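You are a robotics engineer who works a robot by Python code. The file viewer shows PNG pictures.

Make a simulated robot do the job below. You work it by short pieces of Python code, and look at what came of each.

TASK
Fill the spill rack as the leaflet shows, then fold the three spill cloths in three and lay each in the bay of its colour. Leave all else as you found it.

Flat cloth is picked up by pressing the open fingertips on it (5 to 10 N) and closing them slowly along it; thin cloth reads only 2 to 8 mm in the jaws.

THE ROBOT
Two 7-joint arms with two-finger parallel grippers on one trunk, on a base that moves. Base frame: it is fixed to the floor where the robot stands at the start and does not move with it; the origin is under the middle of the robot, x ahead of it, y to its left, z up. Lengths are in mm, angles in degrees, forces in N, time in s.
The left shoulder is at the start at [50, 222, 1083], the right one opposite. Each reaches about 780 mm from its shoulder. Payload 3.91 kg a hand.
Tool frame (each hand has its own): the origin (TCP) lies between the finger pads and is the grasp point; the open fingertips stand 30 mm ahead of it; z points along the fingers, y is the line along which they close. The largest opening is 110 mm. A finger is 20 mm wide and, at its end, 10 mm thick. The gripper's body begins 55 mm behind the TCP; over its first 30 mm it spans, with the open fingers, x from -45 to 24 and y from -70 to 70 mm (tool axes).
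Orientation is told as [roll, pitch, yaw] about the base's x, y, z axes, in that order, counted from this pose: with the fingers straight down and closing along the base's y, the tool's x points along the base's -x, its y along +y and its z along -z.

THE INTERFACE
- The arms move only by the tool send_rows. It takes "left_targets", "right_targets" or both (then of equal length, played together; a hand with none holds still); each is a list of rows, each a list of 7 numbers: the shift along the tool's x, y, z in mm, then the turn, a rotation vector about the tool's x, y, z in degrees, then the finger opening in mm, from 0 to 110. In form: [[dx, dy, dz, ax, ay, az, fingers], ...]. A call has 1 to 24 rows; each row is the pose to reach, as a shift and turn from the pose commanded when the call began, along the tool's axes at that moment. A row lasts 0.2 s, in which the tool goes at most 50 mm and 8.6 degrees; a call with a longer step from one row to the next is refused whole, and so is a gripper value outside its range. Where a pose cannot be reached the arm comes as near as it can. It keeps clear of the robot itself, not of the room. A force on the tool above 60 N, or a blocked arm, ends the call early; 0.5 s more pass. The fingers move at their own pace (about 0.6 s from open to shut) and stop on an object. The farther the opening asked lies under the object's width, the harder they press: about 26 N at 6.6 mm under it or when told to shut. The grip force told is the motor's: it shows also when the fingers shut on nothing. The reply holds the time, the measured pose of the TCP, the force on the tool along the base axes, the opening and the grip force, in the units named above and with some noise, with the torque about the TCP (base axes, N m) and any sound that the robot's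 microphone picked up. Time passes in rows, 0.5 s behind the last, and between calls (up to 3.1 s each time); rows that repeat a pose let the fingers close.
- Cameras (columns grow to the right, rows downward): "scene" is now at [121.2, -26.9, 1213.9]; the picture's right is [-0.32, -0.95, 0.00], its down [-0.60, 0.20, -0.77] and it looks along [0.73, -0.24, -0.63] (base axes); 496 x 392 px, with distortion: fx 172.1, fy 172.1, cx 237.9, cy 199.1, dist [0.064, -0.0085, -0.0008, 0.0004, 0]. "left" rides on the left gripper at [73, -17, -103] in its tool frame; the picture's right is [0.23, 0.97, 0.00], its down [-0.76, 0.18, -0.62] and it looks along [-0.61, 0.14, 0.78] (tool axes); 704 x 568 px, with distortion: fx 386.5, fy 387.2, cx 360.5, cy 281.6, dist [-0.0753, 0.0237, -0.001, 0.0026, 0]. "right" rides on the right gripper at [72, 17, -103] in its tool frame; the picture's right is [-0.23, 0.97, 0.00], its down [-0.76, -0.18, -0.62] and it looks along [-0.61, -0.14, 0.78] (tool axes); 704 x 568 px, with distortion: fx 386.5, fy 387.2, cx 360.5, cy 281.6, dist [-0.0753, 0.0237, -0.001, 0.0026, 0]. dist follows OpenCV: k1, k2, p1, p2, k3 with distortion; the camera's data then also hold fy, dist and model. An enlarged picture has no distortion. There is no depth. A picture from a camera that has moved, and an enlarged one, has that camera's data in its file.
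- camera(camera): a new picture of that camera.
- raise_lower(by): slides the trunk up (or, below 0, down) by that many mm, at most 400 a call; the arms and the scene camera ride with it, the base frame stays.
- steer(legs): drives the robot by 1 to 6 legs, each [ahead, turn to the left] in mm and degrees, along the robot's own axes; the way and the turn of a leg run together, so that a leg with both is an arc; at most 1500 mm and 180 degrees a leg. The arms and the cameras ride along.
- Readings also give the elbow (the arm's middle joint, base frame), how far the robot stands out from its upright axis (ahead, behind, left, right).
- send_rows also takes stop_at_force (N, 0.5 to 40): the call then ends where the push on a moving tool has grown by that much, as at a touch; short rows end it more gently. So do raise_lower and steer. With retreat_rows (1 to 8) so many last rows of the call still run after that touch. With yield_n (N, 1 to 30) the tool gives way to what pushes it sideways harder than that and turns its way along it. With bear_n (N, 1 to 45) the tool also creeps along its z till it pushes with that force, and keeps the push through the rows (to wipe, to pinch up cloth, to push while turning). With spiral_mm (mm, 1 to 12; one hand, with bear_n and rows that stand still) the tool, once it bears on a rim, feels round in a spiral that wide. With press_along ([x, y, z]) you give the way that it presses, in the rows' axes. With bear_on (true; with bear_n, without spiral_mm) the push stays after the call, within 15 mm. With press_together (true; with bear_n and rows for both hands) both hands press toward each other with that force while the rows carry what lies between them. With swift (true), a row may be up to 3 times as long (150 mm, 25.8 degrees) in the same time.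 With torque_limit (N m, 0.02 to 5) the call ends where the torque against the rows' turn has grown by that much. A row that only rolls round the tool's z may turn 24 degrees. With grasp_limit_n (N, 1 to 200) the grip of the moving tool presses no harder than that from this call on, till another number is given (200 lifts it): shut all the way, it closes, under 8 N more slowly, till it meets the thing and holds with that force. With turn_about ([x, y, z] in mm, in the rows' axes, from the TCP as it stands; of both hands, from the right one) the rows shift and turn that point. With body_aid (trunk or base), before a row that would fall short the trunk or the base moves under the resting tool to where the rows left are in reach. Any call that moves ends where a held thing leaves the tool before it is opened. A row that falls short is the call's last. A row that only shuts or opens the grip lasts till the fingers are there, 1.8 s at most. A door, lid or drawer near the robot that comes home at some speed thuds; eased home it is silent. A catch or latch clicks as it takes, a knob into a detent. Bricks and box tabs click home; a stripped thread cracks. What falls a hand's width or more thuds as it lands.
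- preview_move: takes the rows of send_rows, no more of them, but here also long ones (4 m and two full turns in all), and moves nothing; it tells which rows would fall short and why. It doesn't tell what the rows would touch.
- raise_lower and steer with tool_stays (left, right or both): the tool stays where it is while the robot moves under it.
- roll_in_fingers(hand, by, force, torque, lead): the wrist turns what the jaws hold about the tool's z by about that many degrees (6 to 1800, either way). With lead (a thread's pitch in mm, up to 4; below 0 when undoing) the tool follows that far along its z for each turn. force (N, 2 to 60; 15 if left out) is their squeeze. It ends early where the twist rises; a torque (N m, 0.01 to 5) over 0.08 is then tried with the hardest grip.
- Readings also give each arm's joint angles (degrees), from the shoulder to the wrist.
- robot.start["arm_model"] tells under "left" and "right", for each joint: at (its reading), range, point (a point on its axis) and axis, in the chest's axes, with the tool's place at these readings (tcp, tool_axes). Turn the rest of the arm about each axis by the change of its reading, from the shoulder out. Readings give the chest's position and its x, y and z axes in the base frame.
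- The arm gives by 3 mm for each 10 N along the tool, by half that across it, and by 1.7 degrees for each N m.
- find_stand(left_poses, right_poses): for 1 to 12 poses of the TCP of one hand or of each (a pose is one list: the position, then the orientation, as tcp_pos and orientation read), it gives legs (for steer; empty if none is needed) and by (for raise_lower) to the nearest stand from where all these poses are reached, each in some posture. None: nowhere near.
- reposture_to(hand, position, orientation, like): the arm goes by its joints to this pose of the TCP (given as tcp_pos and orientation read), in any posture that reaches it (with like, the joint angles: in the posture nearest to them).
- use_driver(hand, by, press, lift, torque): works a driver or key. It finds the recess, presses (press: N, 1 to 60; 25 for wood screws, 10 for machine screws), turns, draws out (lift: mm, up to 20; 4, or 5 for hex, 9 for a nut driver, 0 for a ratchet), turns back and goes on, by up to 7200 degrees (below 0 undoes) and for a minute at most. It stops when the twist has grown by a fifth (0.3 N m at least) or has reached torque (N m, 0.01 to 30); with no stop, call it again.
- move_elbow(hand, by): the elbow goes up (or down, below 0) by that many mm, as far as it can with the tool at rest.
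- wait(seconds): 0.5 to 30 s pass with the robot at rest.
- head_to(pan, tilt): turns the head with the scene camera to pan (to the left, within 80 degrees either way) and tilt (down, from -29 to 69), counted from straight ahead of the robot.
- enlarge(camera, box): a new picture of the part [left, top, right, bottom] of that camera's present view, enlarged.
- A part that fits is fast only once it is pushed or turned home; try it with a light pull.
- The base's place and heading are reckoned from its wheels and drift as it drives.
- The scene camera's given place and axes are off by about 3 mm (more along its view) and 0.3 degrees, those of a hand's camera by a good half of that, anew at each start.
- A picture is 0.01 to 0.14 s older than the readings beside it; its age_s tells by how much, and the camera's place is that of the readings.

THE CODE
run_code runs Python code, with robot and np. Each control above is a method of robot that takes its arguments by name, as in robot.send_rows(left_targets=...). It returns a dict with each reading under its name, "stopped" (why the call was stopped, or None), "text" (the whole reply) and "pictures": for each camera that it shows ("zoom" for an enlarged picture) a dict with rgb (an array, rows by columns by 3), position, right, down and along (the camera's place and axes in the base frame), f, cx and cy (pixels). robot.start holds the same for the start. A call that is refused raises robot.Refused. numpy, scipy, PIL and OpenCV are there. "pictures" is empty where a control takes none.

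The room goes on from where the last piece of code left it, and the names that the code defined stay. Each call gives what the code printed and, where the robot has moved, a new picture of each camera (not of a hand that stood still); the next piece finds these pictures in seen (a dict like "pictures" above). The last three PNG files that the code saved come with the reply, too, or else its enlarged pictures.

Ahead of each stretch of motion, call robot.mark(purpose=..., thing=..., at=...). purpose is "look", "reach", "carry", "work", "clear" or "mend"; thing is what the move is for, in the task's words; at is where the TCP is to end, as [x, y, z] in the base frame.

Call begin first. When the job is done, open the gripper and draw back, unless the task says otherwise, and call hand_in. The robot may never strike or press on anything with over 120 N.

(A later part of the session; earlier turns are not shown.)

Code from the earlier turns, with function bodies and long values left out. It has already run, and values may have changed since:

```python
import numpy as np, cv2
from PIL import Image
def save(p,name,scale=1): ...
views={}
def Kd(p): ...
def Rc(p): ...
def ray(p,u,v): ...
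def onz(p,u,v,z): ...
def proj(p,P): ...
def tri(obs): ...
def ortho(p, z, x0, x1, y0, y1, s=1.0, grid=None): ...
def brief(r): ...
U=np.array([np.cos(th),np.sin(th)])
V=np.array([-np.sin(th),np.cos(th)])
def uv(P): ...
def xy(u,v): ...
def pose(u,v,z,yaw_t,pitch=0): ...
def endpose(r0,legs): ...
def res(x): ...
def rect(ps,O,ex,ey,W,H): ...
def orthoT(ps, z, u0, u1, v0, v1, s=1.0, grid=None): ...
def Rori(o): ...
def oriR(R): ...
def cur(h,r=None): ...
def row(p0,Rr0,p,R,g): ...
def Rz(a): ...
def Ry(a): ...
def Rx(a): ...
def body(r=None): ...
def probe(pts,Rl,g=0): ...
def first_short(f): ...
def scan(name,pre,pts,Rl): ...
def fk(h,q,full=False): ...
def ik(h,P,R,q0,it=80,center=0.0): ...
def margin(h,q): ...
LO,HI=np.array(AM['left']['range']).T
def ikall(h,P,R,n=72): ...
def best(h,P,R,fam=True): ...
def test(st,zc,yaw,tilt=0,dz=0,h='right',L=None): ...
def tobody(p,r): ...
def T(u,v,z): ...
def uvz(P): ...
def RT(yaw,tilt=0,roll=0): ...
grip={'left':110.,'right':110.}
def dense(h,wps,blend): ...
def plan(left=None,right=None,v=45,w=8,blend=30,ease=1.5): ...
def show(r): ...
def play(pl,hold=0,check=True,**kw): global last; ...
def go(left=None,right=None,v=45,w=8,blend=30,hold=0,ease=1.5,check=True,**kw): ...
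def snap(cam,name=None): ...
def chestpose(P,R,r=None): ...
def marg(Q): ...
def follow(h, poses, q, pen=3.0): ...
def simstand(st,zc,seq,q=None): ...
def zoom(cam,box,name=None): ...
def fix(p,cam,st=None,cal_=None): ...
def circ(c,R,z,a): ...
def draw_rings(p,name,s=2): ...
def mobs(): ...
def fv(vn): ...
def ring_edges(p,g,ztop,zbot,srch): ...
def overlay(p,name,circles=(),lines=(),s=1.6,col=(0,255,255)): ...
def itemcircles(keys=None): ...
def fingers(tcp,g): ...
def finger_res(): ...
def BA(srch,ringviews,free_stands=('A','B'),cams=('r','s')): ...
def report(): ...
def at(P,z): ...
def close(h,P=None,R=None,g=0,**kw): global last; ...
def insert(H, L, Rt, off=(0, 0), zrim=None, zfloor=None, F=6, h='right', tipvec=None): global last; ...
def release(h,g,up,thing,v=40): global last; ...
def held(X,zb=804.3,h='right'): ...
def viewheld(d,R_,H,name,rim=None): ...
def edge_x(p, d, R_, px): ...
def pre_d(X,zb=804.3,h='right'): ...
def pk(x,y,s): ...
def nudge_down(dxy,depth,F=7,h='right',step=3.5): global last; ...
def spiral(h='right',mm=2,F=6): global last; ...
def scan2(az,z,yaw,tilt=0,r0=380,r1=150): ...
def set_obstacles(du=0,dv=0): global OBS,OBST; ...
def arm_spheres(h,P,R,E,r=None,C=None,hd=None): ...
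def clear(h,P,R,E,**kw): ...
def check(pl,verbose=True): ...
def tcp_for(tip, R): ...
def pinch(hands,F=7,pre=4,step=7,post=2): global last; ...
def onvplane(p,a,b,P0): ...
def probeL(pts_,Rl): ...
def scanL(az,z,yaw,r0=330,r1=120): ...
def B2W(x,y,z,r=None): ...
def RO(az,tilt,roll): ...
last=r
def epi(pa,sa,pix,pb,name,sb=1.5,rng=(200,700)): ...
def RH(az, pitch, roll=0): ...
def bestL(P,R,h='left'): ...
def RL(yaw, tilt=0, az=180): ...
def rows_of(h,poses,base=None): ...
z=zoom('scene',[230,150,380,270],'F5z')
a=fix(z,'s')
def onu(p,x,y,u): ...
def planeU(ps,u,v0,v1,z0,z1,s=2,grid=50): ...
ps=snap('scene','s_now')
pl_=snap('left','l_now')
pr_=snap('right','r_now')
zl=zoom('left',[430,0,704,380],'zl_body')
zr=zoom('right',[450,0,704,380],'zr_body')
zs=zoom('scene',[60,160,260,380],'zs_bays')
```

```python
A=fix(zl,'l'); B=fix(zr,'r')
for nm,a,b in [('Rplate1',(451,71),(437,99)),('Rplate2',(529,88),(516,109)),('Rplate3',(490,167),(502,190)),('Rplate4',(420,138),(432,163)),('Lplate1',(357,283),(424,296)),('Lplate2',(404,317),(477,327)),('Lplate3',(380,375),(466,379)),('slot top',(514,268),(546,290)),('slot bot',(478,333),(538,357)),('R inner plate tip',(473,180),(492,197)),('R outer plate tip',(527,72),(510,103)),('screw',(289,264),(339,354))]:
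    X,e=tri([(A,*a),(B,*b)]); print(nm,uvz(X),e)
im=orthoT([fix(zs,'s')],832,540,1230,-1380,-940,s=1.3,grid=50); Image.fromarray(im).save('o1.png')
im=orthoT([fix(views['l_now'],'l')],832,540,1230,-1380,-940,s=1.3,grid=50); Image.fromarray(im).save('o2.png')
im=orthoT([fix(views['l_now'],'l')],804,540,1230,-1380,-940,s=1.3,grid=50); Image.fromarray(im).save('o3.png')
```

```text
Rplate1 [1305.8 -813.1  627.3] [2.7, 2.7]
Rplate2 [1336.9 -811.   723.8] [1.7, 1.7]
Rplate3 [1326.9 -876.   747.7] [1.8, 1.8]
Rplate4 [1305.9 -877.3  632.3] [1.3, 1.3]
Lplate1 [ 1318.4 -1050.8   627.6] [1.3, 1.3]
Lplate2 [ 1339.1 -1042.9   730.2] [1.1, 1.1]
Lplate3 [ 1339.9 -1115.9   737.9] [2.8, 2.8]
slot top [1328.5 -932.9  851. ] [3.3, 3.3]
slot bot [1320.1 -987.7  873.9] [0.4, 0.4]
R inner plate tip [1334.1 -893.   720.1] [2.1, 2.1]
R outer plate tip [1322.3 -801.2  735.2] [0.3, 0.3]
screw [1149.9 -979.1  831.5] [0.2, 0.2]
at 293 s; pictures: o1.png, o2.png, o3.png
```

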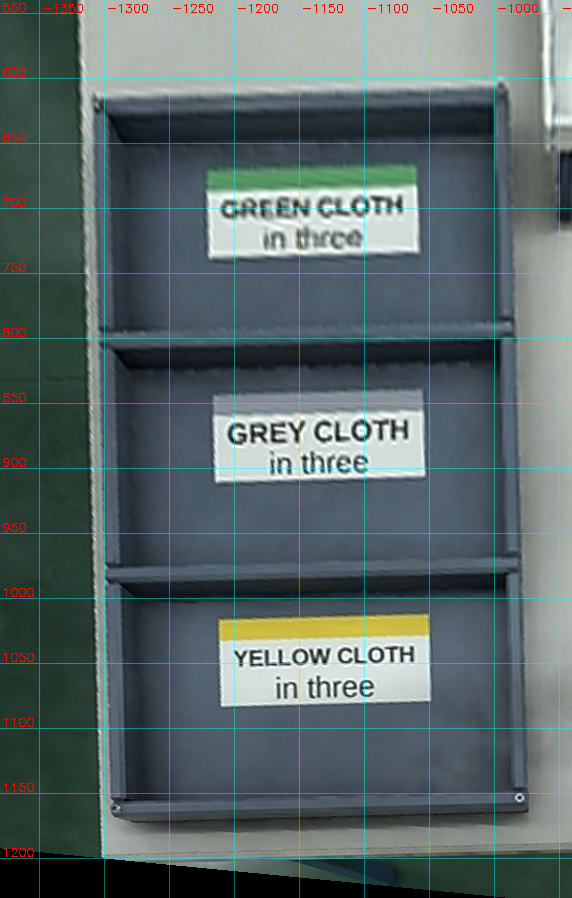

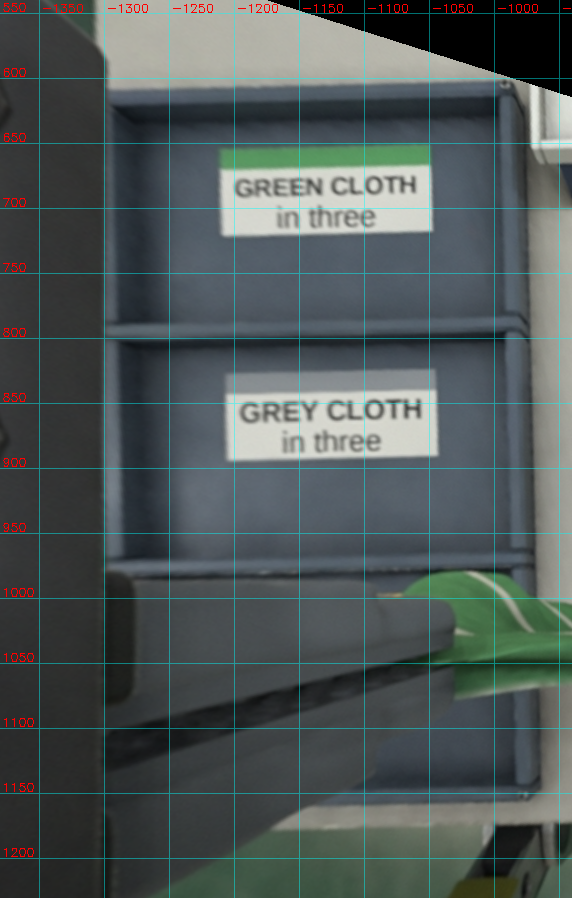

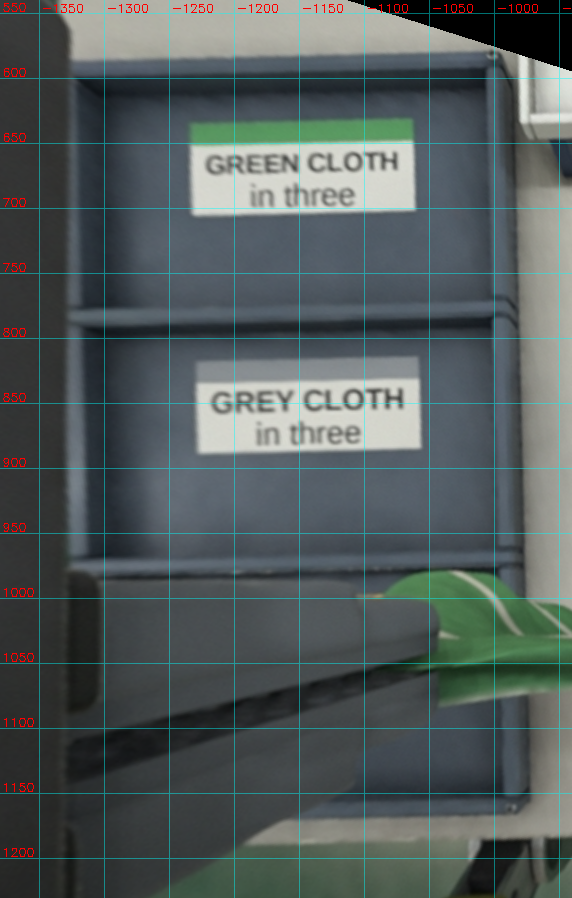

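```python
zc=zoom('scene',[225,140,385,280],'zs_cloth'); save(zc,'zc.png',2)
zr2=zoom('right',[290,0,430,230],'zr_cloth'); save(zr2,'zr2.png')
zl2=zoom('left',[280,0,460,240],'zl_cloth'); save(zl2,'zl2.png')
for px in [(597,320),(625,235),(560,440),(690,180)]:
    print([uvz(onz(B,*px,z)).tolist() for z in (900,950,1000)])
for px in [(500,385),(590,250),(690,155),(465,460)]:
    print([uvz(onz(A,*px,z)).tolist() for z in (900,950,1000)])
```

```text
[[1339.7, -937.0, 900.0], [1298.7, -900.6, 950.0], [1257.7, -864.2, 1000.0]]
[[1336.6, -863.5, 900.0], [1295.9, -836.2, 950.0], [1255.3, -809.0, 1000.0]]
[[1348.1, -1074.5, 900.0], [1306.0, -1021.0, 950.0], [1264.0, -967.5, 1000.0]]
[[1367.6, -829.5, 900.0], [1323.1, -806.5, 950.0], [1278.6, -783.5, 1000.0]]
[[1349.0, -1019.7, 900.0], [1303.9, -995.5, 950.0], [1258.8, -971.4, 1000.0]]
[[1342.0, -897.2, 900.0], [1297.8, -888.2, 950.0], [1253.6, -879.2, 1000.0]]
[[1362.5, -825.7, 900.0], [1315.7, -825.5, 950.0], [1269.0, -825.4, 1000.0]]
[[1368.4, -1105.7, 900.0], [1320.9, -1070.8, 950.0], [1273.4, -1036.0, 1000.0]]
at 293 s; pictures: zc.png, zr2.png, zl2.png
```

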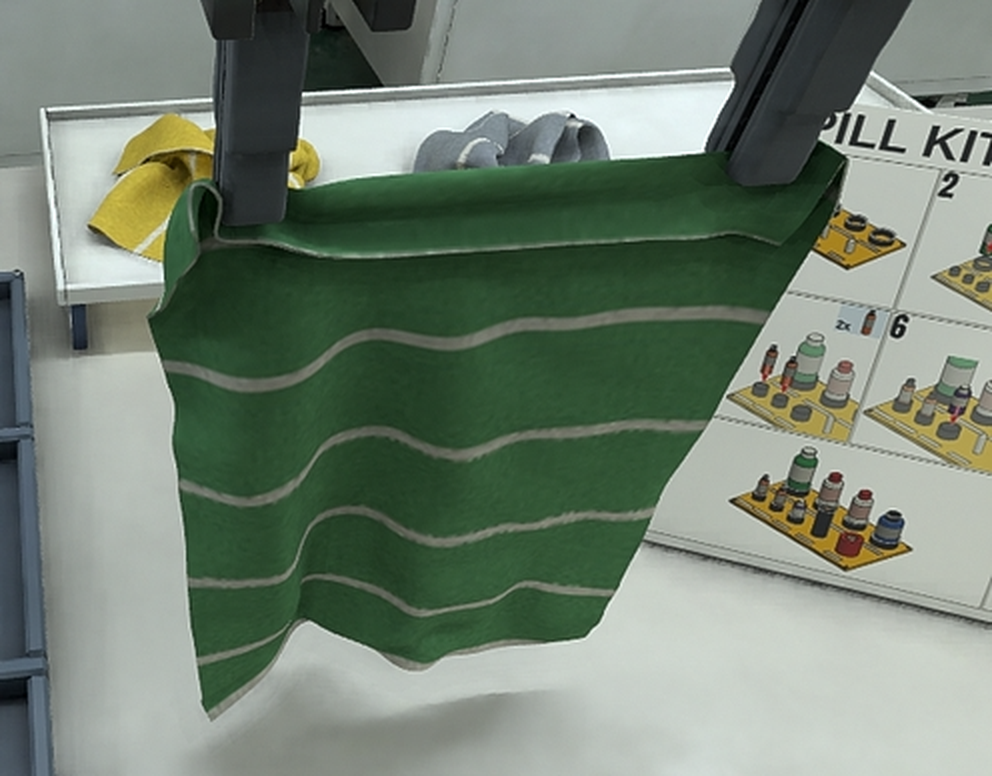

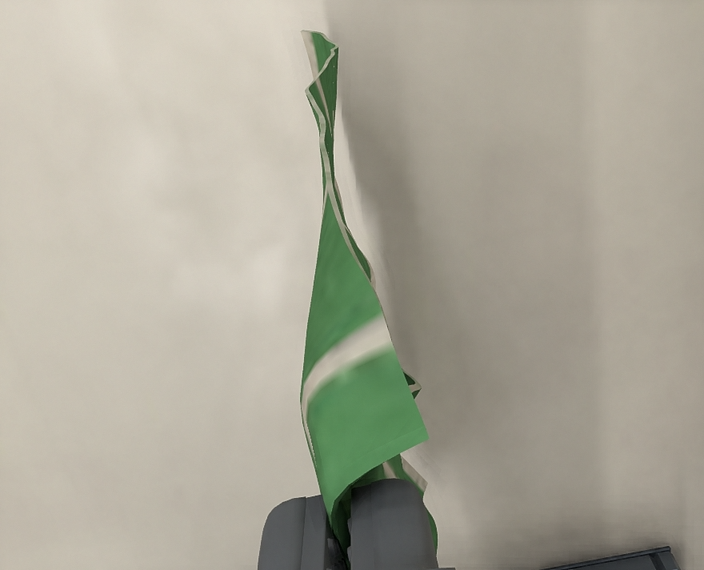

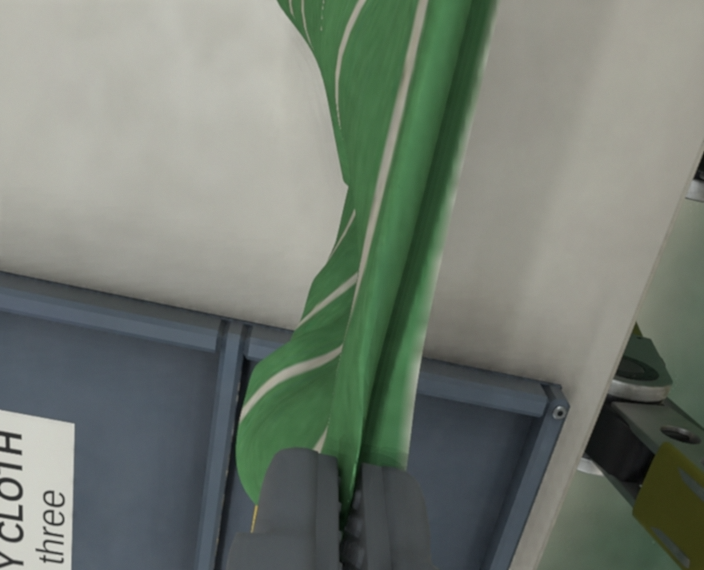

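```python
S=fix(zc,'s')
st={1103:[(163,366),(200,375),(240,386),(290,378),(330,350),(370,334),(410,340),(450,343),(500,332),(560,323),(640,316),(700,314),(768,316)],
1038:[(180,484),(215,495),(250,502),(290,488),(325,452),(370,432),(410,440),(450,455),(500,444),(560,434),(640,427),(703,425)],
972:[(190,582),(240,582),(285,575),(305,540),(325,515),(355,510),(400,530),(440,543),(500,532),(560,521),(610,517),(653,513)],
905:[(198,662),(250,648),(295,620),(300,585),(320,576),(370,588),(420,611),(480,605),(525,586),(570,591),(612,592)],
845:[(211,720),(260,672),(300,622),(350,640),(420,669),(480,655),(540,645),(590,637)]}
for z,pts in st.items():
    P=np.array([uvz(onz(S,*pk(x,y,2),z)) for x,y in pts]); print(z,'len',np.linalg.norm(np.diff(P,axis=0),axis=1).sum().round(),P[:,:2].round().astype(int).tolist())
for nm,px in [('hem mid',(500,252)),('crest mid',(500,168)),('R corner',(780,243)),('L corner',(150,318)),('R tip',(765,184)),('L tip',(252,222))]:
    print(nm,[uvz(onu(S,*pk(*px,2),u)).tolist() for u in (1000,1012,1025)])
# right corner by two cameras
Rz2=fix(zr2,'r')
print(tri([(S,*pk(780,243,2)),(Rz2,427,439)]), uvz(tri([(S,*pk(780,243,2)),(Rz2,427,439)])[0]))
print(uvz(tri([(S,*pk(590,637,2)),(Rz2,303,31)])[0]),tri([(S,*pk(590,637,2)),(Rz2,303,31)])[1])
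print(uvz(tri([(S,*pk(846,160,2)),(Rz2,387,331)])[0]),tri([(S,*pk(846,160,2)),(Rz2,387,331)])[1])
print(uvz(tri([(S,*pk(211,720,2)),(Rz2,427,488)])[0]),tri([(S,*pk(211,720,2)),(Rz2,427,488)])[1])
```

```text
1103 len 250.0 [[1009, -922], [1015, -909], [1022, -895], [1020, -876], [1006, -858], [999, -841], [1004, -826], [1007, -812], [1002, -790], [1000, -765], [999, -732], [1000, -708], [1003, -682]]
1038 len 249.0 [[1013, -913], [1020, -900], [1025, -886], [1019, -869], [1002, -850], [992, -828], [998, -812], [1008, -797], [1004, -774], [1001, -746], [1000, -709], [1002, -681]]
972 len 251.0 [[1017, -907], [1019, -884], [1018, -863], [1000, -850], [986, -837], [985, -822], [998, -803], [1007, -787], [1004, -756], [1000, -725], [1000, -700], [1000, -678]]
905 len 253.0 [[1020, -901], [1015, -874], [1002, -847], [982, -840], [977, -828], [987, -803], [1003, -781], [1002, -749], [994, -720], [999, -698], [1002, -676]]
845 len 257.0 [[1022, -891], [997, -859], [969, -830], [983, -804], [1004, -769], [999, -732], [996, -696], [994, -665]]
hem mid [[1000.0, -799.5, 1140.4], [1012.0, -806.7, 1150.1], [1025.0, -814.6, 1160.7]]
crest mid [[1000.0, -809.0, 1176.3], [1012.0, -815.8, 1184.4], [1025.0, -823.2, 1193.2]]
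R corner [[1000.0, -691.5, 1136.9], [1012.0, -703.7, 1146.8], [1025.0, -716.9, 1157.6]]
L corner [[1000.0, -925.6, 1119.1], [1012.0, -927.0, 1129.8], [1025.0, -928.6, 1141.4]]
R tip [[1000.0, -710.0, 1164.0], [1012.0, -721.3, 1172.6], [1025.0, -733.7, 1182.0]]
L tip [[1000.0, -891.4, 1159.7], [1012.0, -894.4, 1168.6], [1025.0, -897.7, 1178.2]]
(array([ 799.16914547, -946.83726479, 1152.21327864]), [3.7, 3.7]) [1014.5 -711.3 1152.2]
[ 992.9 -669.9  849.8] [4.6, 4.6]
[1006.5 -688.2 1175.2] [2.1, 2.1]
[1013.1 -890.3  830. ] [2.2, 2.2]
at 293 s; pictures: none, as the robot has not moved
```

```python
for nm,a,b in [('panel corner',(531,425),(611,427)),('shell L corner',(468,462),(560,445))]:
    X,e=tri([(A,*a),(B,*b)]); print(nm,uvz(X),e)
def simstand(legs,dz):
    x,y,h=endpose(last['robot x, y, heading'],legs)
    r=dict(last); r['robot x, y, heading']=[x,y,h]; C=np.array(last['chest position']); r['chest position']=[x,y,C[2]+dz]; return r
def reach(h,tip,R,r):
    P=np.array(tip)-30*R[:,2]; cp=chestpose(P,R,r); Q,E=ikall(h,*cp)
    sg=1 if h=='left' else -1
    d=np.linalg.norm(cp[0]-190*cp[1][:,2]-np.array([50,sg*222.2,0]))
    if len(Q)==0: return round(d),None
    m=marg(Q); m[(Q[:,1]>100)|(Q[:,5]<-20)]=-99; i=m.argmax(); return round(d),round(m[i]),Q[i].round().astype(int).tolist()
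print(LO,HI)
for legs,dz in [([[50,9]],-110),([[60,9]],-130),([[60,9]],-170)]:
    r=simstand(legs,dz); print(legs,dz,uvz([*r['robot x, y, heading'][:2],0]),r['robot x, y, heading'][2]+14.8)
    for nm,u,z,tl in [('start',630,1140,45),('start',630,1140,55),('c1',767,1010,20),('c2',641,880,35),('c2',641,880,45),('end',705,815,10),('end',705,815,15),('end',705,815,20)]:
        print('  ',nm,tl,reach('left',T(u+3,-1236,z),RL(-91.5,tl),r),reach('right',T(u,-1066,z),RL(-91.5,tl),r))
```

```text
panel corner [ 1362.4 -1031.2   935.9] [3.1, 3.1]
shell L corner [ 1382.4 -1117.1   876.3] [9.7, 9.7]
[ -66.  -23. -147.    2. -164. -115. -172.] [170. 147. 147. 144. 164. 115. 172.]
[[50, 9]] -110 [1332.3 -970.1    0. ] 191.60000000000002
   start 45 (570, 28, [97, 6, -48, 36, -132, 75, -81]) (574, 18, [109, -5, -88, 32, -114, 76, 141])
   start 55 (537, 43, [106, 20, -89, 55, -106, 54, -61]) (546, 22, [99, 1, -72, 51, -142, 81, 149])
   c1 20 (494, 40, [109, 28, -102, 73, -84, 75, -59]) (509, 15, [126, -1, -132, 67, -57, 64, 157])
   c2 35 (562, 33, [76, 11, -65, 41, -126, 60, -74]) (564, 21, [81, -1, -82, 40, -131, 68, 151])
   c2 45 (536, 43, [82, 20, -91, 56, -120, 43, -54]) (542, 12, [76, 3, -79, 53, -149, 69, 160])
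   end 10 (589, None) (587, None)
   end 15 (571, 26, [70, 5, -50, 34, -134, 78, -82]) (572, 19, [81, -4, -92, 34, -106, 72, 144])
   end 20 (554, 38, [80, 15, -91, 46, -102, 62, -69]) (558, 23, [75, 0, -79, 44, -125, 76, 149])
[[60, 9]] -130 [1322.4 -971.3    0. ] 191.60000000000002
   start 45 (567, 30, [99, 8, -53, 38, -127, 77, -79]) (572, 18, [112, -5, -92, 34, -109, 77, 142])
   start 55 (534, 44, [108, 21, -89, 57, -105, 56, -61]) (543, 23, [101, 1, -71, 52, -141, 83, 149])
   c1 20 (489, 40, [115, 28, -107, 75, -79, 74, -58]) (505, 15, [129, -1, -131, 69, -56, 66, 157])
   c2 35 (550, 39, [86, 16, -90, 49, -106, 54, -66]) (553, 22, [79, 0, -73, 47, -139, 75, 150])
   c2 45 (523, 46, [87, 23, -97, 62, -117, 44, -50]) (531, 13, [75, 4, -74, 58, -151, 74, 159])
   end 10 (577, 21, [72, 1, -40, 29, -142, 85, -86]) (576, 18, [83, -5, -91, 30, -100, 77, 140])
   end 15 (559, 36, [77, 13, -75, 44, -112, 75, -73]) (560, 23, [83, 0, -92, 42, -106, 75, 148])
   end 20 (541, 42, [82, 19, -91, 53, -102, 65, -66]) (546, 23, [70, 0, -65, 51, -137, 84, 148])
[[60, 9]] -170 [1322.4 -971.3    0. ] 191.60000000000002
   start 45 (582, 15, [104, -2, -27, 23, -149, 79, -89]) (587, None)
   start 55 (548, 41, [112, 18, -88, 50, -101, 59, -66]) (557, 22, [113, -1, -87, 45, -122, 77, 149])
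   c1 20 (501, 37, [118, 27, -107, 71, -75, 78, -61]) (516, 18, [132, -1, -129, 65, -53, 71, 153])
   c2 35 (549, 39, [90, 16, -90, 49, -104, 58, -66]) (552, 23, [83, 1, -72, 48, -137, 78, 149])
   c2 45 (520, 46, [88, 23, -91, 63, -117, 49, -53]) (528, 15, [79, 5, -73, 60, -148, 77, 157])
   end 10 (574, 24, [76, 3, -45, 32, -137, 89, -84]) (573, 19, [87, -4, -90, 33, -99, 81, 141])
   end 15 (555, 38, [87, 15, -90, 46, -97, 73, -71]) (557, 24, [85, 1, -87, 45, -108, 81, 148])
   end 20 (537, 43, [87, 20, -91, 55, -100, 68, -65]) (542, 24, [74, 1, -64, 53, -135, 89, 148])
at 293 s; pictures: none, as the robot has not moved
```

```python
show.hands=('left','right')
robot.mark(purpose='carry',thing='green cloth',at=T(915,-870,1200).tolist())
r=robot.steer(legs=[[60,9]]); last=r; show(r)
print(uvz([*r['robot x, y, heading'][:2],0]),r['robot x, y, heading'][2]+14.8,r['chest position'])
```

```text
t294.8 | L [938.1, -966.1, 1198.9] ori [0.1, 1.0, -81.3] F [1.3, 14.2, -0.1] g 2.1/26N | R [905.6, -792.1, 1200.2] ori [0.5, -1.2, -78.5] F [-0.6, -13.8, -1.1] g 2.5/26N  ['stops so far: 1']
[1325.6 -973.9    0. ] 191.70000000000002 [1033.9, -1278.4, 1227.8]
at 295 s; pictures: scene, right, left
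```

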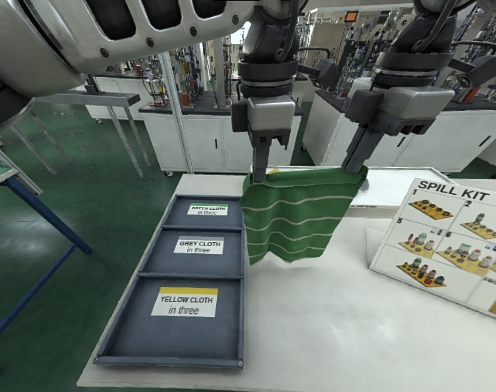

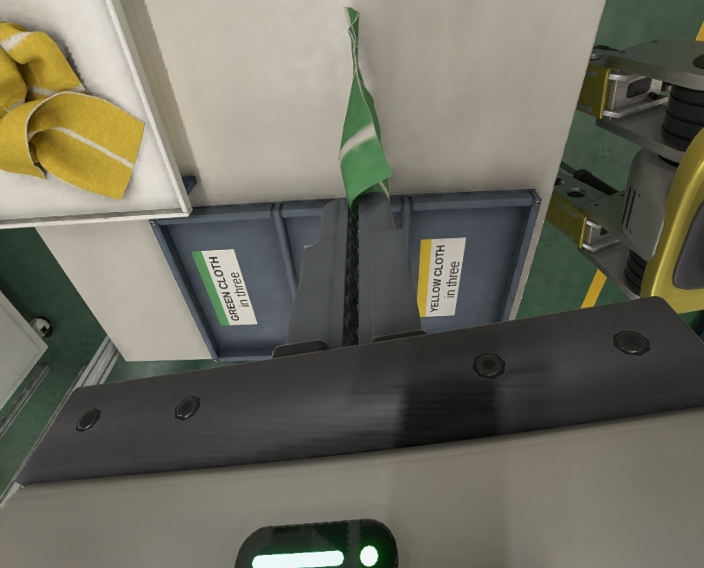

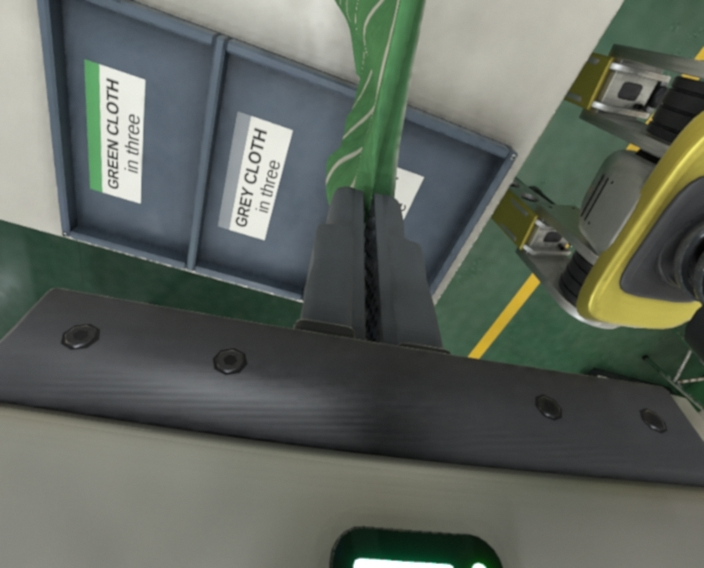

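```python
Z9=Rz(9.1)
def uvvec(a,b,c): return T(a,b,c)-T(0,0,0)
cmd={'left':(cur('left')[0]+Z9@uvvec(-1.5,-6.0,0.5),Z9@RL(-90,0)),'right':(cur('right')[0]+Z9@uvvec(3,3.9,-1),Z9@RL(-88,0))}
CL=dict(vc=-1157,sep=170,skew=-0.026,yaw={'left':-88.5,'right':-86.5},dl=12)
def two(u,z,tilt,dirn=(0,1),g=0,C=None):
    # fingertip poses of both hands; u,z hold for the right hand, the left is dl farther along the cloth's run (dirn = (du,dz))
    C=C or CL; out={}
    for h,s in (('left',-1),('right',1)):
        dv=s*C['sep']/2; R=RL(C['yaw'][h],tilt,180-np.degrees(C['skew'])); d=np.array(dirn,float); d=d/max(1e-9,np.linalg.norm(d))*(C['dl'] if h=='left' else 0)
        tip=T(u+C['skew']*dv+d[0],C['vc']+dv,z+d[1]); out[h]=(tip-30*R[:,2],R,g)
    return out
def plan2(ws,**kw): return plan(left=[w['left'] for w in ws],right=[w['right'] for w in ws],**kw)
def play2(pl,base=None,hold=0,**kw):
    global last
    pl={h:p+[p[-1]]*hold for h,p in pl.items()}
    N=len(next(iter(pl.values()))); nc=int(np.ceil(N/24)); cuts=np.linspace(0,N,nc+1).round().astype(int)
    for a,b in zip(cuts[:-1],cuts[1:]):
        args={h+'_targets':rows_of(h,p[a:b],(base[h] if base else None) if a==0 else p[a-1][:2]) for h,p in pl.items()}
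        f=robot.preview_move(**args)
        if 'would fall short' in f['text']: print('PREVIEW:',f['text']); raise RuntimeError('falls short')
        r=robot.send_rows(**args,**kw); last=r
        for h,p in pl.items(): grip[h]=p[b-1][2]
        if r['stopped']: break
    show(r); return r
def tips(r=None):
    return {h:uvz(cur(h,r)[0]+30*cur(h,r)[1][:,2]).tolist() for h in ('left','right')}
w1=two(860,1225,10,C=dict(CL,vc=-950,skew=-0.13,yaw={'left':-83,'right':-81},dl=6))
w2=two(645,1280,50)
pl=plan2([w1,w2],v=35,w=6,blend=60,ease=2.5)
check(pl)
print([round(float(np.linalg.norm((a[0]+20*a[1][:,2])-(b[0]+20*b[1][:,2]))),1) for a,b in zip(pl['left'],pl['right'])])
```

```text
left rows 14 clear (373, 'bays', 'upper') row 1 margin 14 end q [111.0, 18.0, -87.0, 50.0, -101.0, 64.0, -65.0] elbow [ 1072.2 -1323.7  1332.9]
right rows 14 clear (312, 'leaflet', 'cam') row 1 margin 19 end q [127.0, -4.0, -126.0, 47.0, -80.0, 62.0, 148.0] elbow [1001.  -851.6 1394.9]
[175.8, 174.7, 173.3, 172.0, 171.4, 171.1, 171.0, 170.8, 170.7, 170.6, 170.5, 170.5, 170.5, 170.5]
at 295 s; pictures: none, as the robot has not moved
```

```python
robot.mark(purpose='carry',thing='green cloth',at=((w2['left'][0]+w2['right'][0])/2).tolist())
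r=play2(pl,base=cmd,hold=1); print(tips())
print(r['left_joint angles'],r['right_joint angles'],r['chest position'])
ps=snap('scene','s_g1'); save(ps,'s.png',2)
```

```text
t299.3 | L [667.5, -1236.7, 1305.8] ori [-50.0, 0.9, -88.7] F [0.4, 0.2, -0.2] g 2.1/26N | R [663.9, -1078.1, 1302.3] ori [-49.6, 0.6, -86.5] F [0.3, -0.3, -0.1] g 2.5/26N  ["left joints allow a turn about the tool's z of: [100.0, -240.0]", "right joints allow a turn about the tool's z of: [20.0, -310.0]", 'stops so far: 1']
{'left': [644.5, -1236.9, 1286.5], 'right': [641.1, -1079.3, 1282.9]}
[109.0, 16.9, -83.7, 49.3, -103.1, 64.4, -64.4] [123.9, -4.1, -119.8, 43.2, -84.4, 64.4, 145.8] [1033.7, -1278.5, 1227.5]
at 300 s; pictures: scene, right, left, s.png
```

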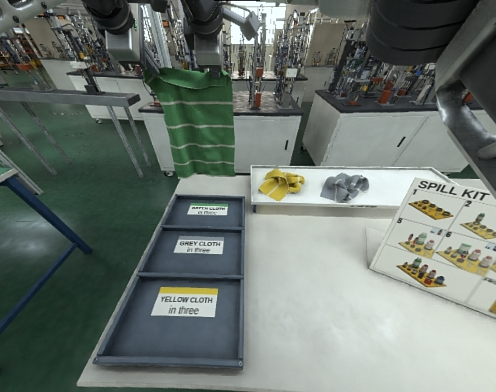

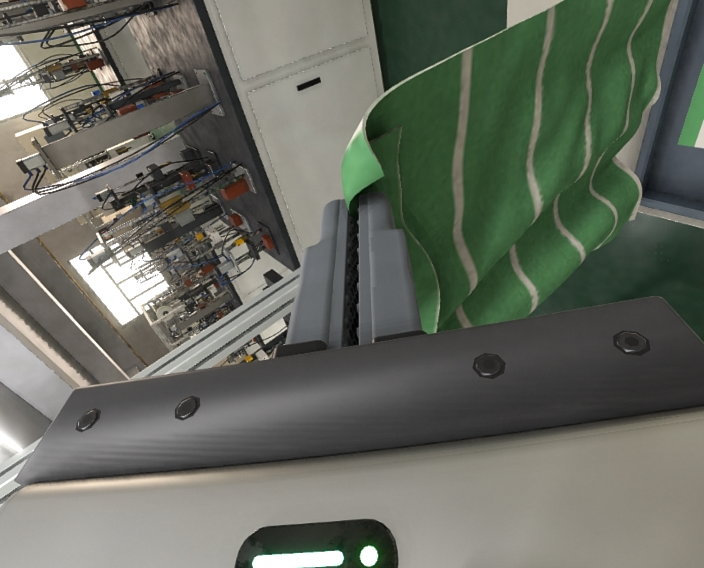

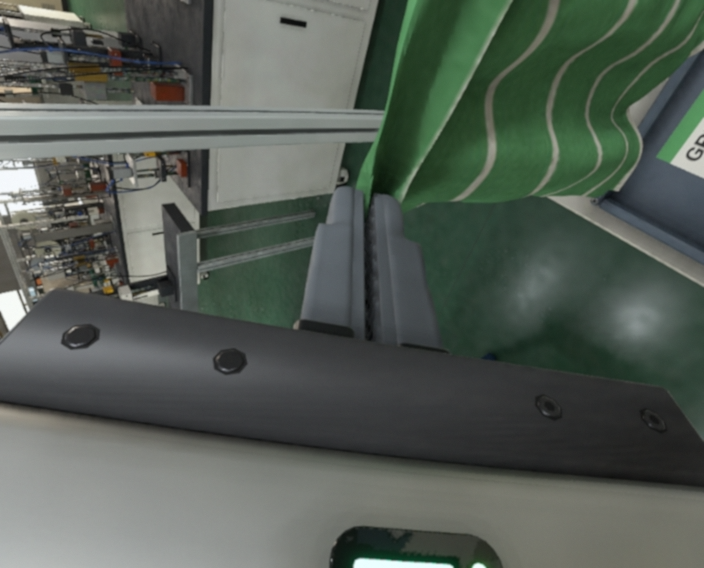

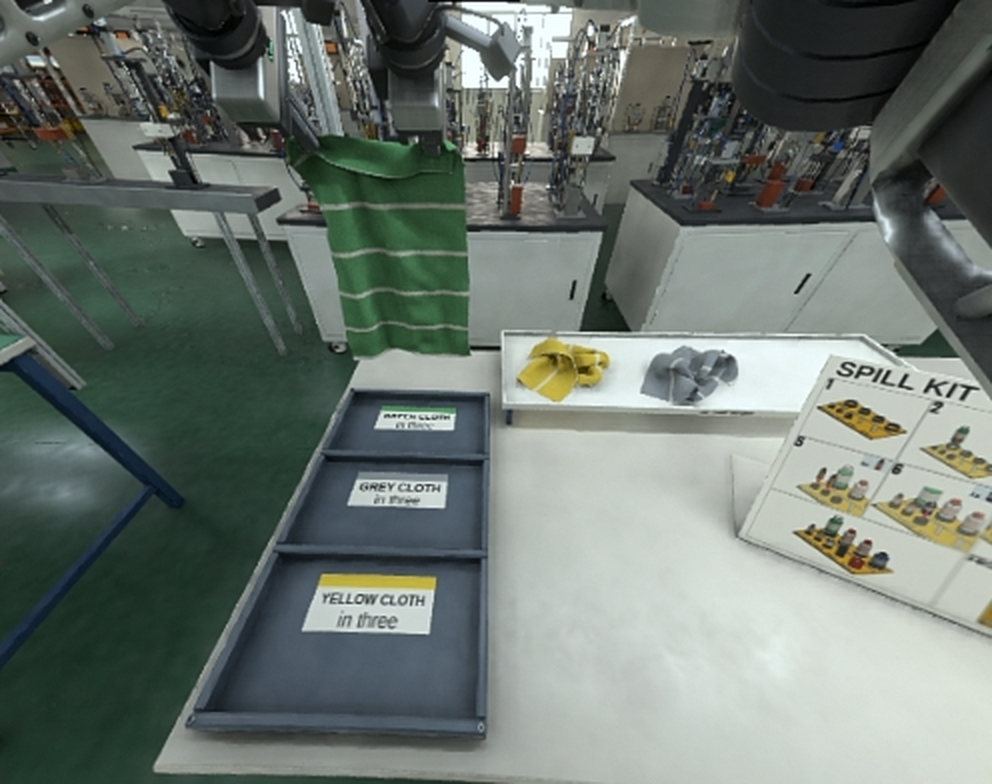

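```python
views['r_g1']=seen['right']; views['l_g1']=seen['left']
z1=zoom('scene',[135,55,255,195],'z_g1'); S=fix(z1,'s'); save(z1,'z1.png',1.6)
im=planeU(S,635,-1320,-980,900,1320,s=2.2); Image.fromarray(im).save('p.png')
z2=zoom('scene',[240,155,400,225],'z_shelf_g1'); save(z2,'z2.png',2)
im=orthoT([fix(snap('scene'),'s')],832,540,1230,-1380,-940,s=1.3,grid=50); 
```

```text
at 303 s; pictures: z1.png, p.png, z2.png
```

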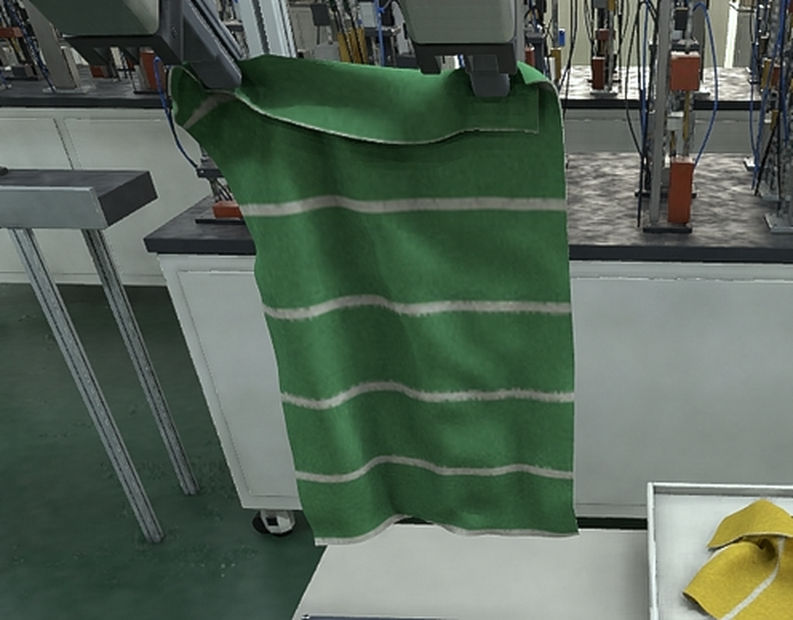

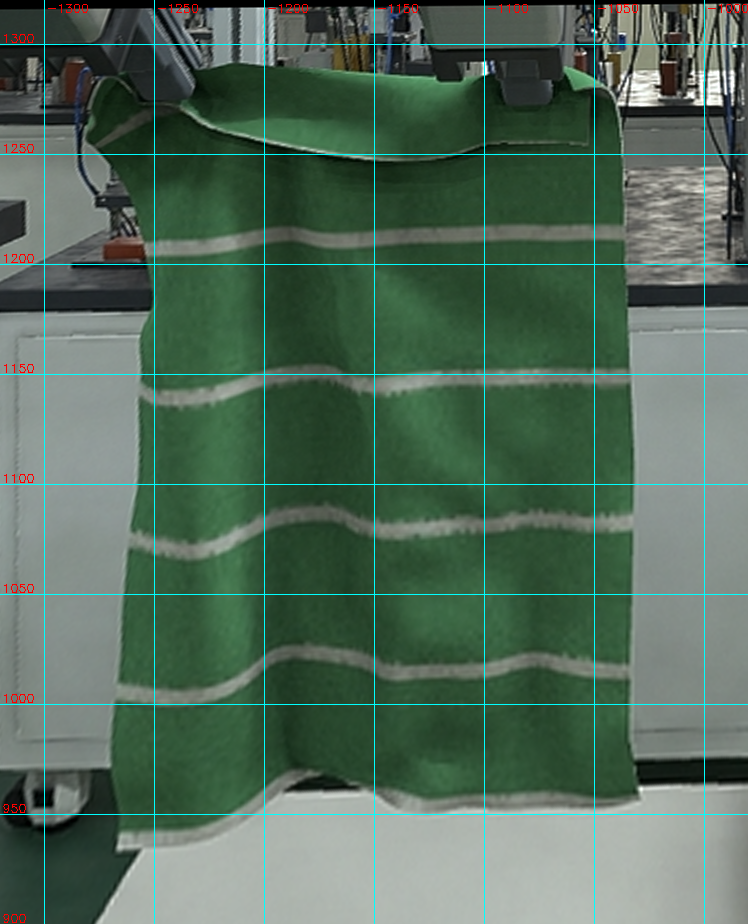

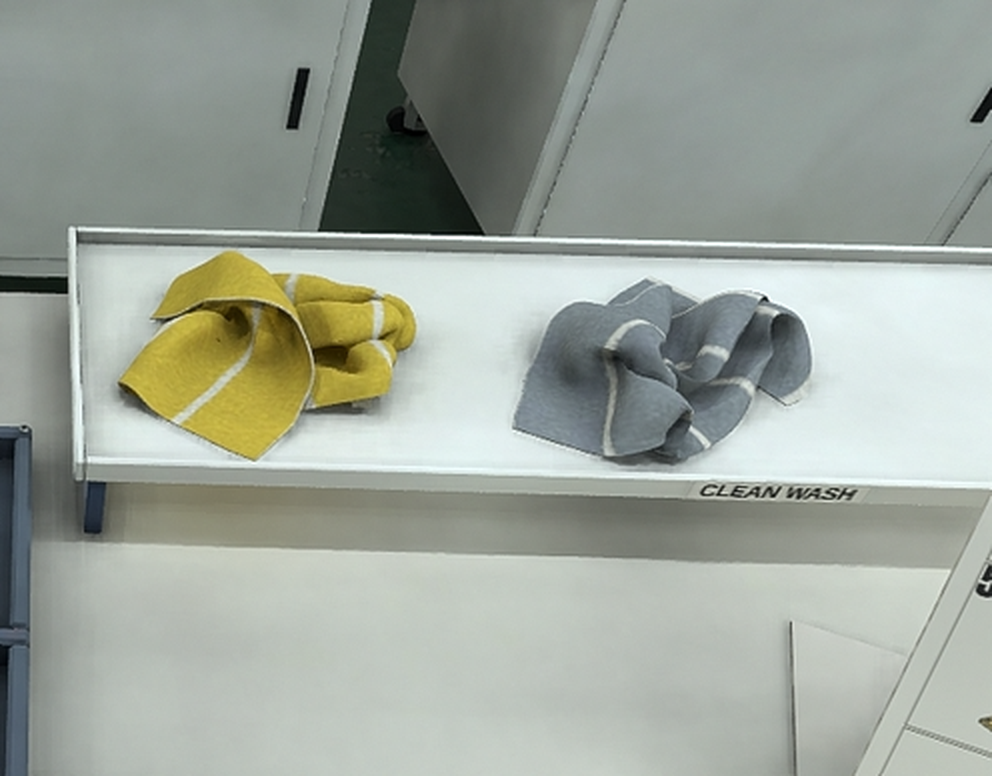

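```python
Rr_=fix(views['r_g1'],'r'); Ll_=fix(views['l_g1'],'l')
for nm,obs in [('st2 R',[(S,*pk(566,204,1.6)),(Rr_,467,48)]),('st3 R',[(S,*pk(571,308,1.6)),(Rr_,551,6)]),('LL corner',[(S,*pk(315,543,1.6)),(Rr_,633,220)]),('LL corner l',[(S,*pk(315,543,1.6)),(Ll_,601,200)]),
  ('st2 L',[(S,*pk(245,211,1.6)),(Ll_,455,200)]),('st3 L',[(S,*pk(265,311,1.6)),(Ll_,531,194)]),('st3 Lr',[(S,*pk(265,311,1.6)),(Rr_,533,310)]),('st4 Lr',[(S,*pk(281,398,1.6)),(Rr_,581,260)]),('wave',[(S,*pk(400,518,1.6)),(Ll_,627,113)]),('flap corner',[(S,*pk(539,132,1.6)),(Rr_,401,128)])]:
    X,e=tri(obs); print(nm,uvz(X),e)
```

```text
st2 R [  641.3 -1035.9  1216.4] [0.1, 0.1]
st3 R [  640.3 -1033.5  1150.8] [0.1, 0.1]
LL corner [  652.1 -1258.8   949.2] [0.6, 0.6]
LL corner l [  643.4 -1268.2   942. ] [5.2, 5.2]
st2 L [  635.8 -1247.7  1206.4] [3.0, 3.0]
st3 L [  650.7 -1243.8  1146.7] [4.1, 4.1]
st3 Lr [  647.7 -1246.7  1142.6] [4.3, 4.3]
st4 Lr [  651.8 -1244.4  1076.1] [11.0, 11.0]
wave [  622.9 -1191.    958.1] [1.9, 1.9]
flap corner [  640.8 -1052.8  1256. ] [1.2, 1.2]
at 303 s; pictures: none, as the robot has not moved
```

```python
robot.mark(purpose='carry',thing='green cloth',at=((cur('left')[0]+cur('right')[0])/2-[0,0,125]).tolist())
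r=robot.raise_lower(by=-125); last=r; show(r); print(tips(),r['chest position'],r['stands out'],r['trunk travel left (down, up)'])
CL=dict(vc=-1155,sep=170,skew=-0.026,yaw={'left':-88.5,'right':-86.5},dl=11)
ws=[two(642,1133,47),two(669,1121,39),two(702,1086,27),two(772,1013,7)]
pl=plan2(ws,v=18,w=5,blend=12,ease=1.5); check(pl)
```

```text
t304.8 | L [667.4, -1235.9, 1182.3] ori [-50.1, 1.0, -88.6] F [-0.4, -0.6, 0.1] g 2.1/26N | R [664.3, -1076.2, 1179.9] ori [-49.6, 0.5, -86.5] F [0.4, 0.3, 0.6] g 2.5/25N  ['stops so far: 1']
{'left': [644.3, -1236.2, 1163.1], 'right': [641.4, -1077.4, 1160.5]} [1034.3, -1278.8, 1102.4] [730.0, 293.0, 354.0, 293.0] [-344.0, 138.0]
left rows 12 clear (247, 'bays', 'upper') row 12 margin 17 end q [103.0, 19.0, -86.0, 53.0, -88.0, 98.0, -66.0] elbow [ 1064.5 -1332.3  1169.9]
right rows 12 clear (248, 'bays', 'body') row 12 margin 19 end q [113.0, 1.0, -109.0, 50.0, -66.0, 87.0, 144.0] elbow [ 965.2 -835.5 1214.8]
at 305 s; pictures: scene, right, left
```

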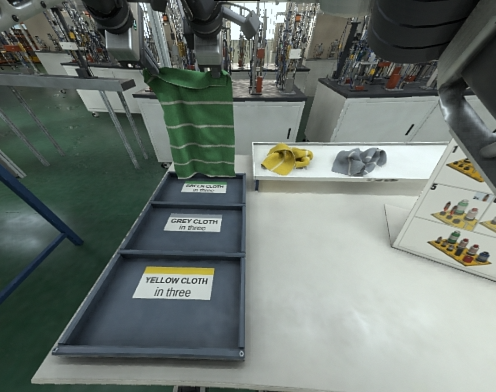

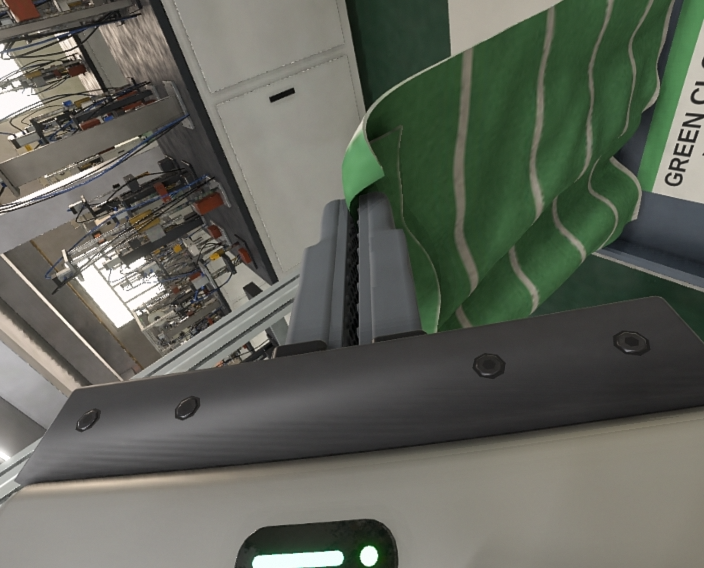

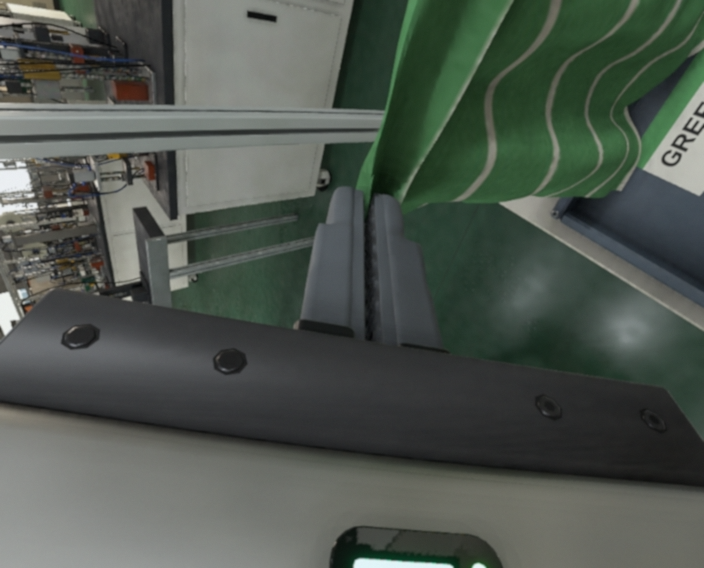

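```python
z1=zoom('scene',[130,130,270,250],'z_g2'); S=fix(z1,'s'); save(z1,'z1.png',1.8)
Image.fromarray(orthoT([S],832,560,1000,-1340,-940,s=2,grid=50)).save('o1.png')
Image.fromarray(orthoT([fix(seen['left'],'l'),fix(seen['right'],'r')],832,560,800,-1340,-940,s=2,grid=50)).save('o2.png')
```

```text
at 306 s; pictures: z1.png, o1.png, o2.png
```

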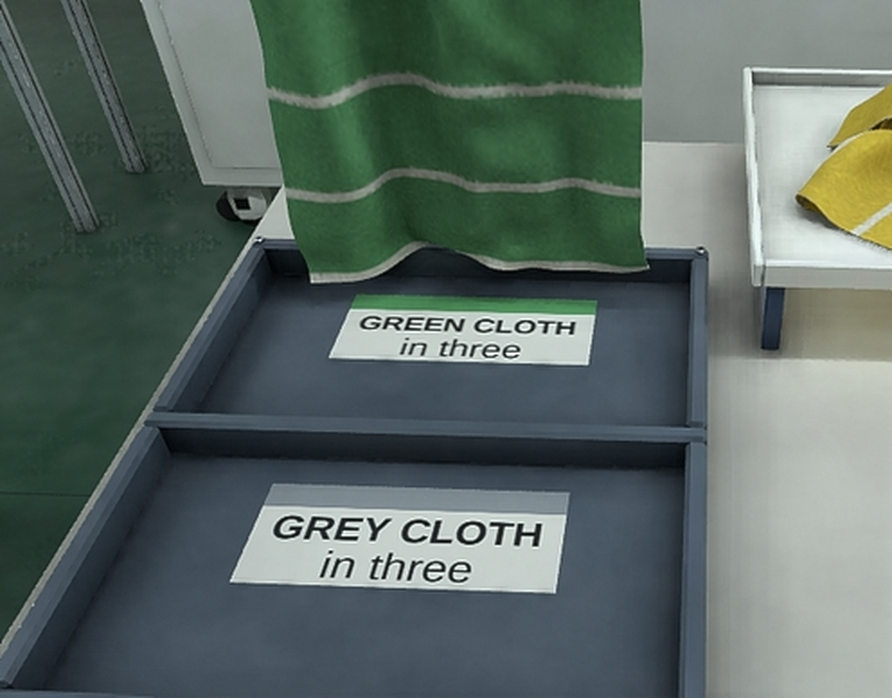

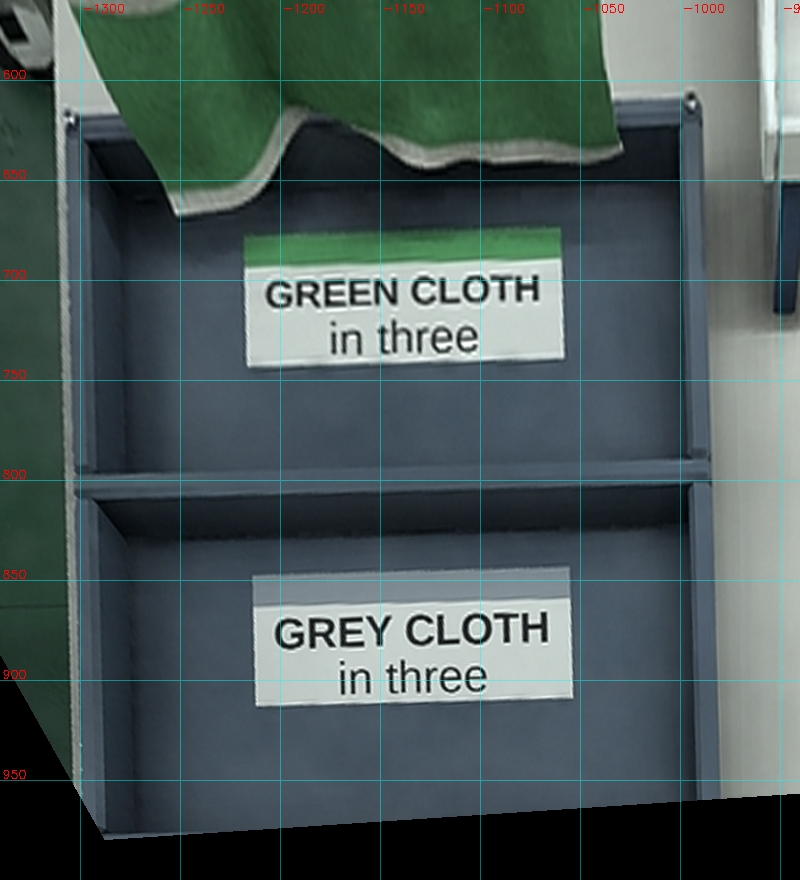

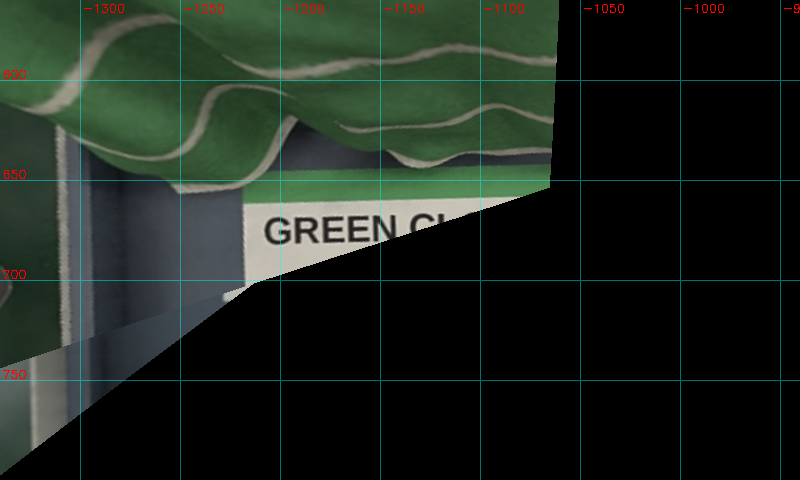

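```python
ws=[two(645,1134,47),two(671,1121,39),two(704,1086,27),two(773,1013,7)]
pl=plan2(ws,v=18,w=5,blend=12,ease=1.5)
robot.mark(purpose='work',thing='green cloth',at=((ws[-1]['left'][0]+ws[-1]['right'][0])/2).tolist())
r=play2(pl); print(tips())
z1=zoom('scene',[130,110,270,250],'z_g3'); S=fix(z1,'s'); save(z1,'z1.png',1.8)
```

```text
t308.3 | L [781.0, -1240.1, 1053.1] ori [-7.2, -0.1, -89.0] F [0.6, 3.0, -0.1] g 2.1/26N | R [773.5, -1071.6, 1041.5] ori [-6.9, -0.0, -86.7] F [-0.1, -1.8, 0.6] g 2.5/26N  ["left joints allow a turn about the tool's z of: [100.0, -240.0]", "right joints allow a turn about the tool's z of: [30.0, -310.0]", 'stops so far: 1']
{'left': [777.2, -1240.3, 1023.3], 'right': [769.9, -1071.8, 1011.7]}
at 309 s; pictures: scene, right, left, z1.png
```

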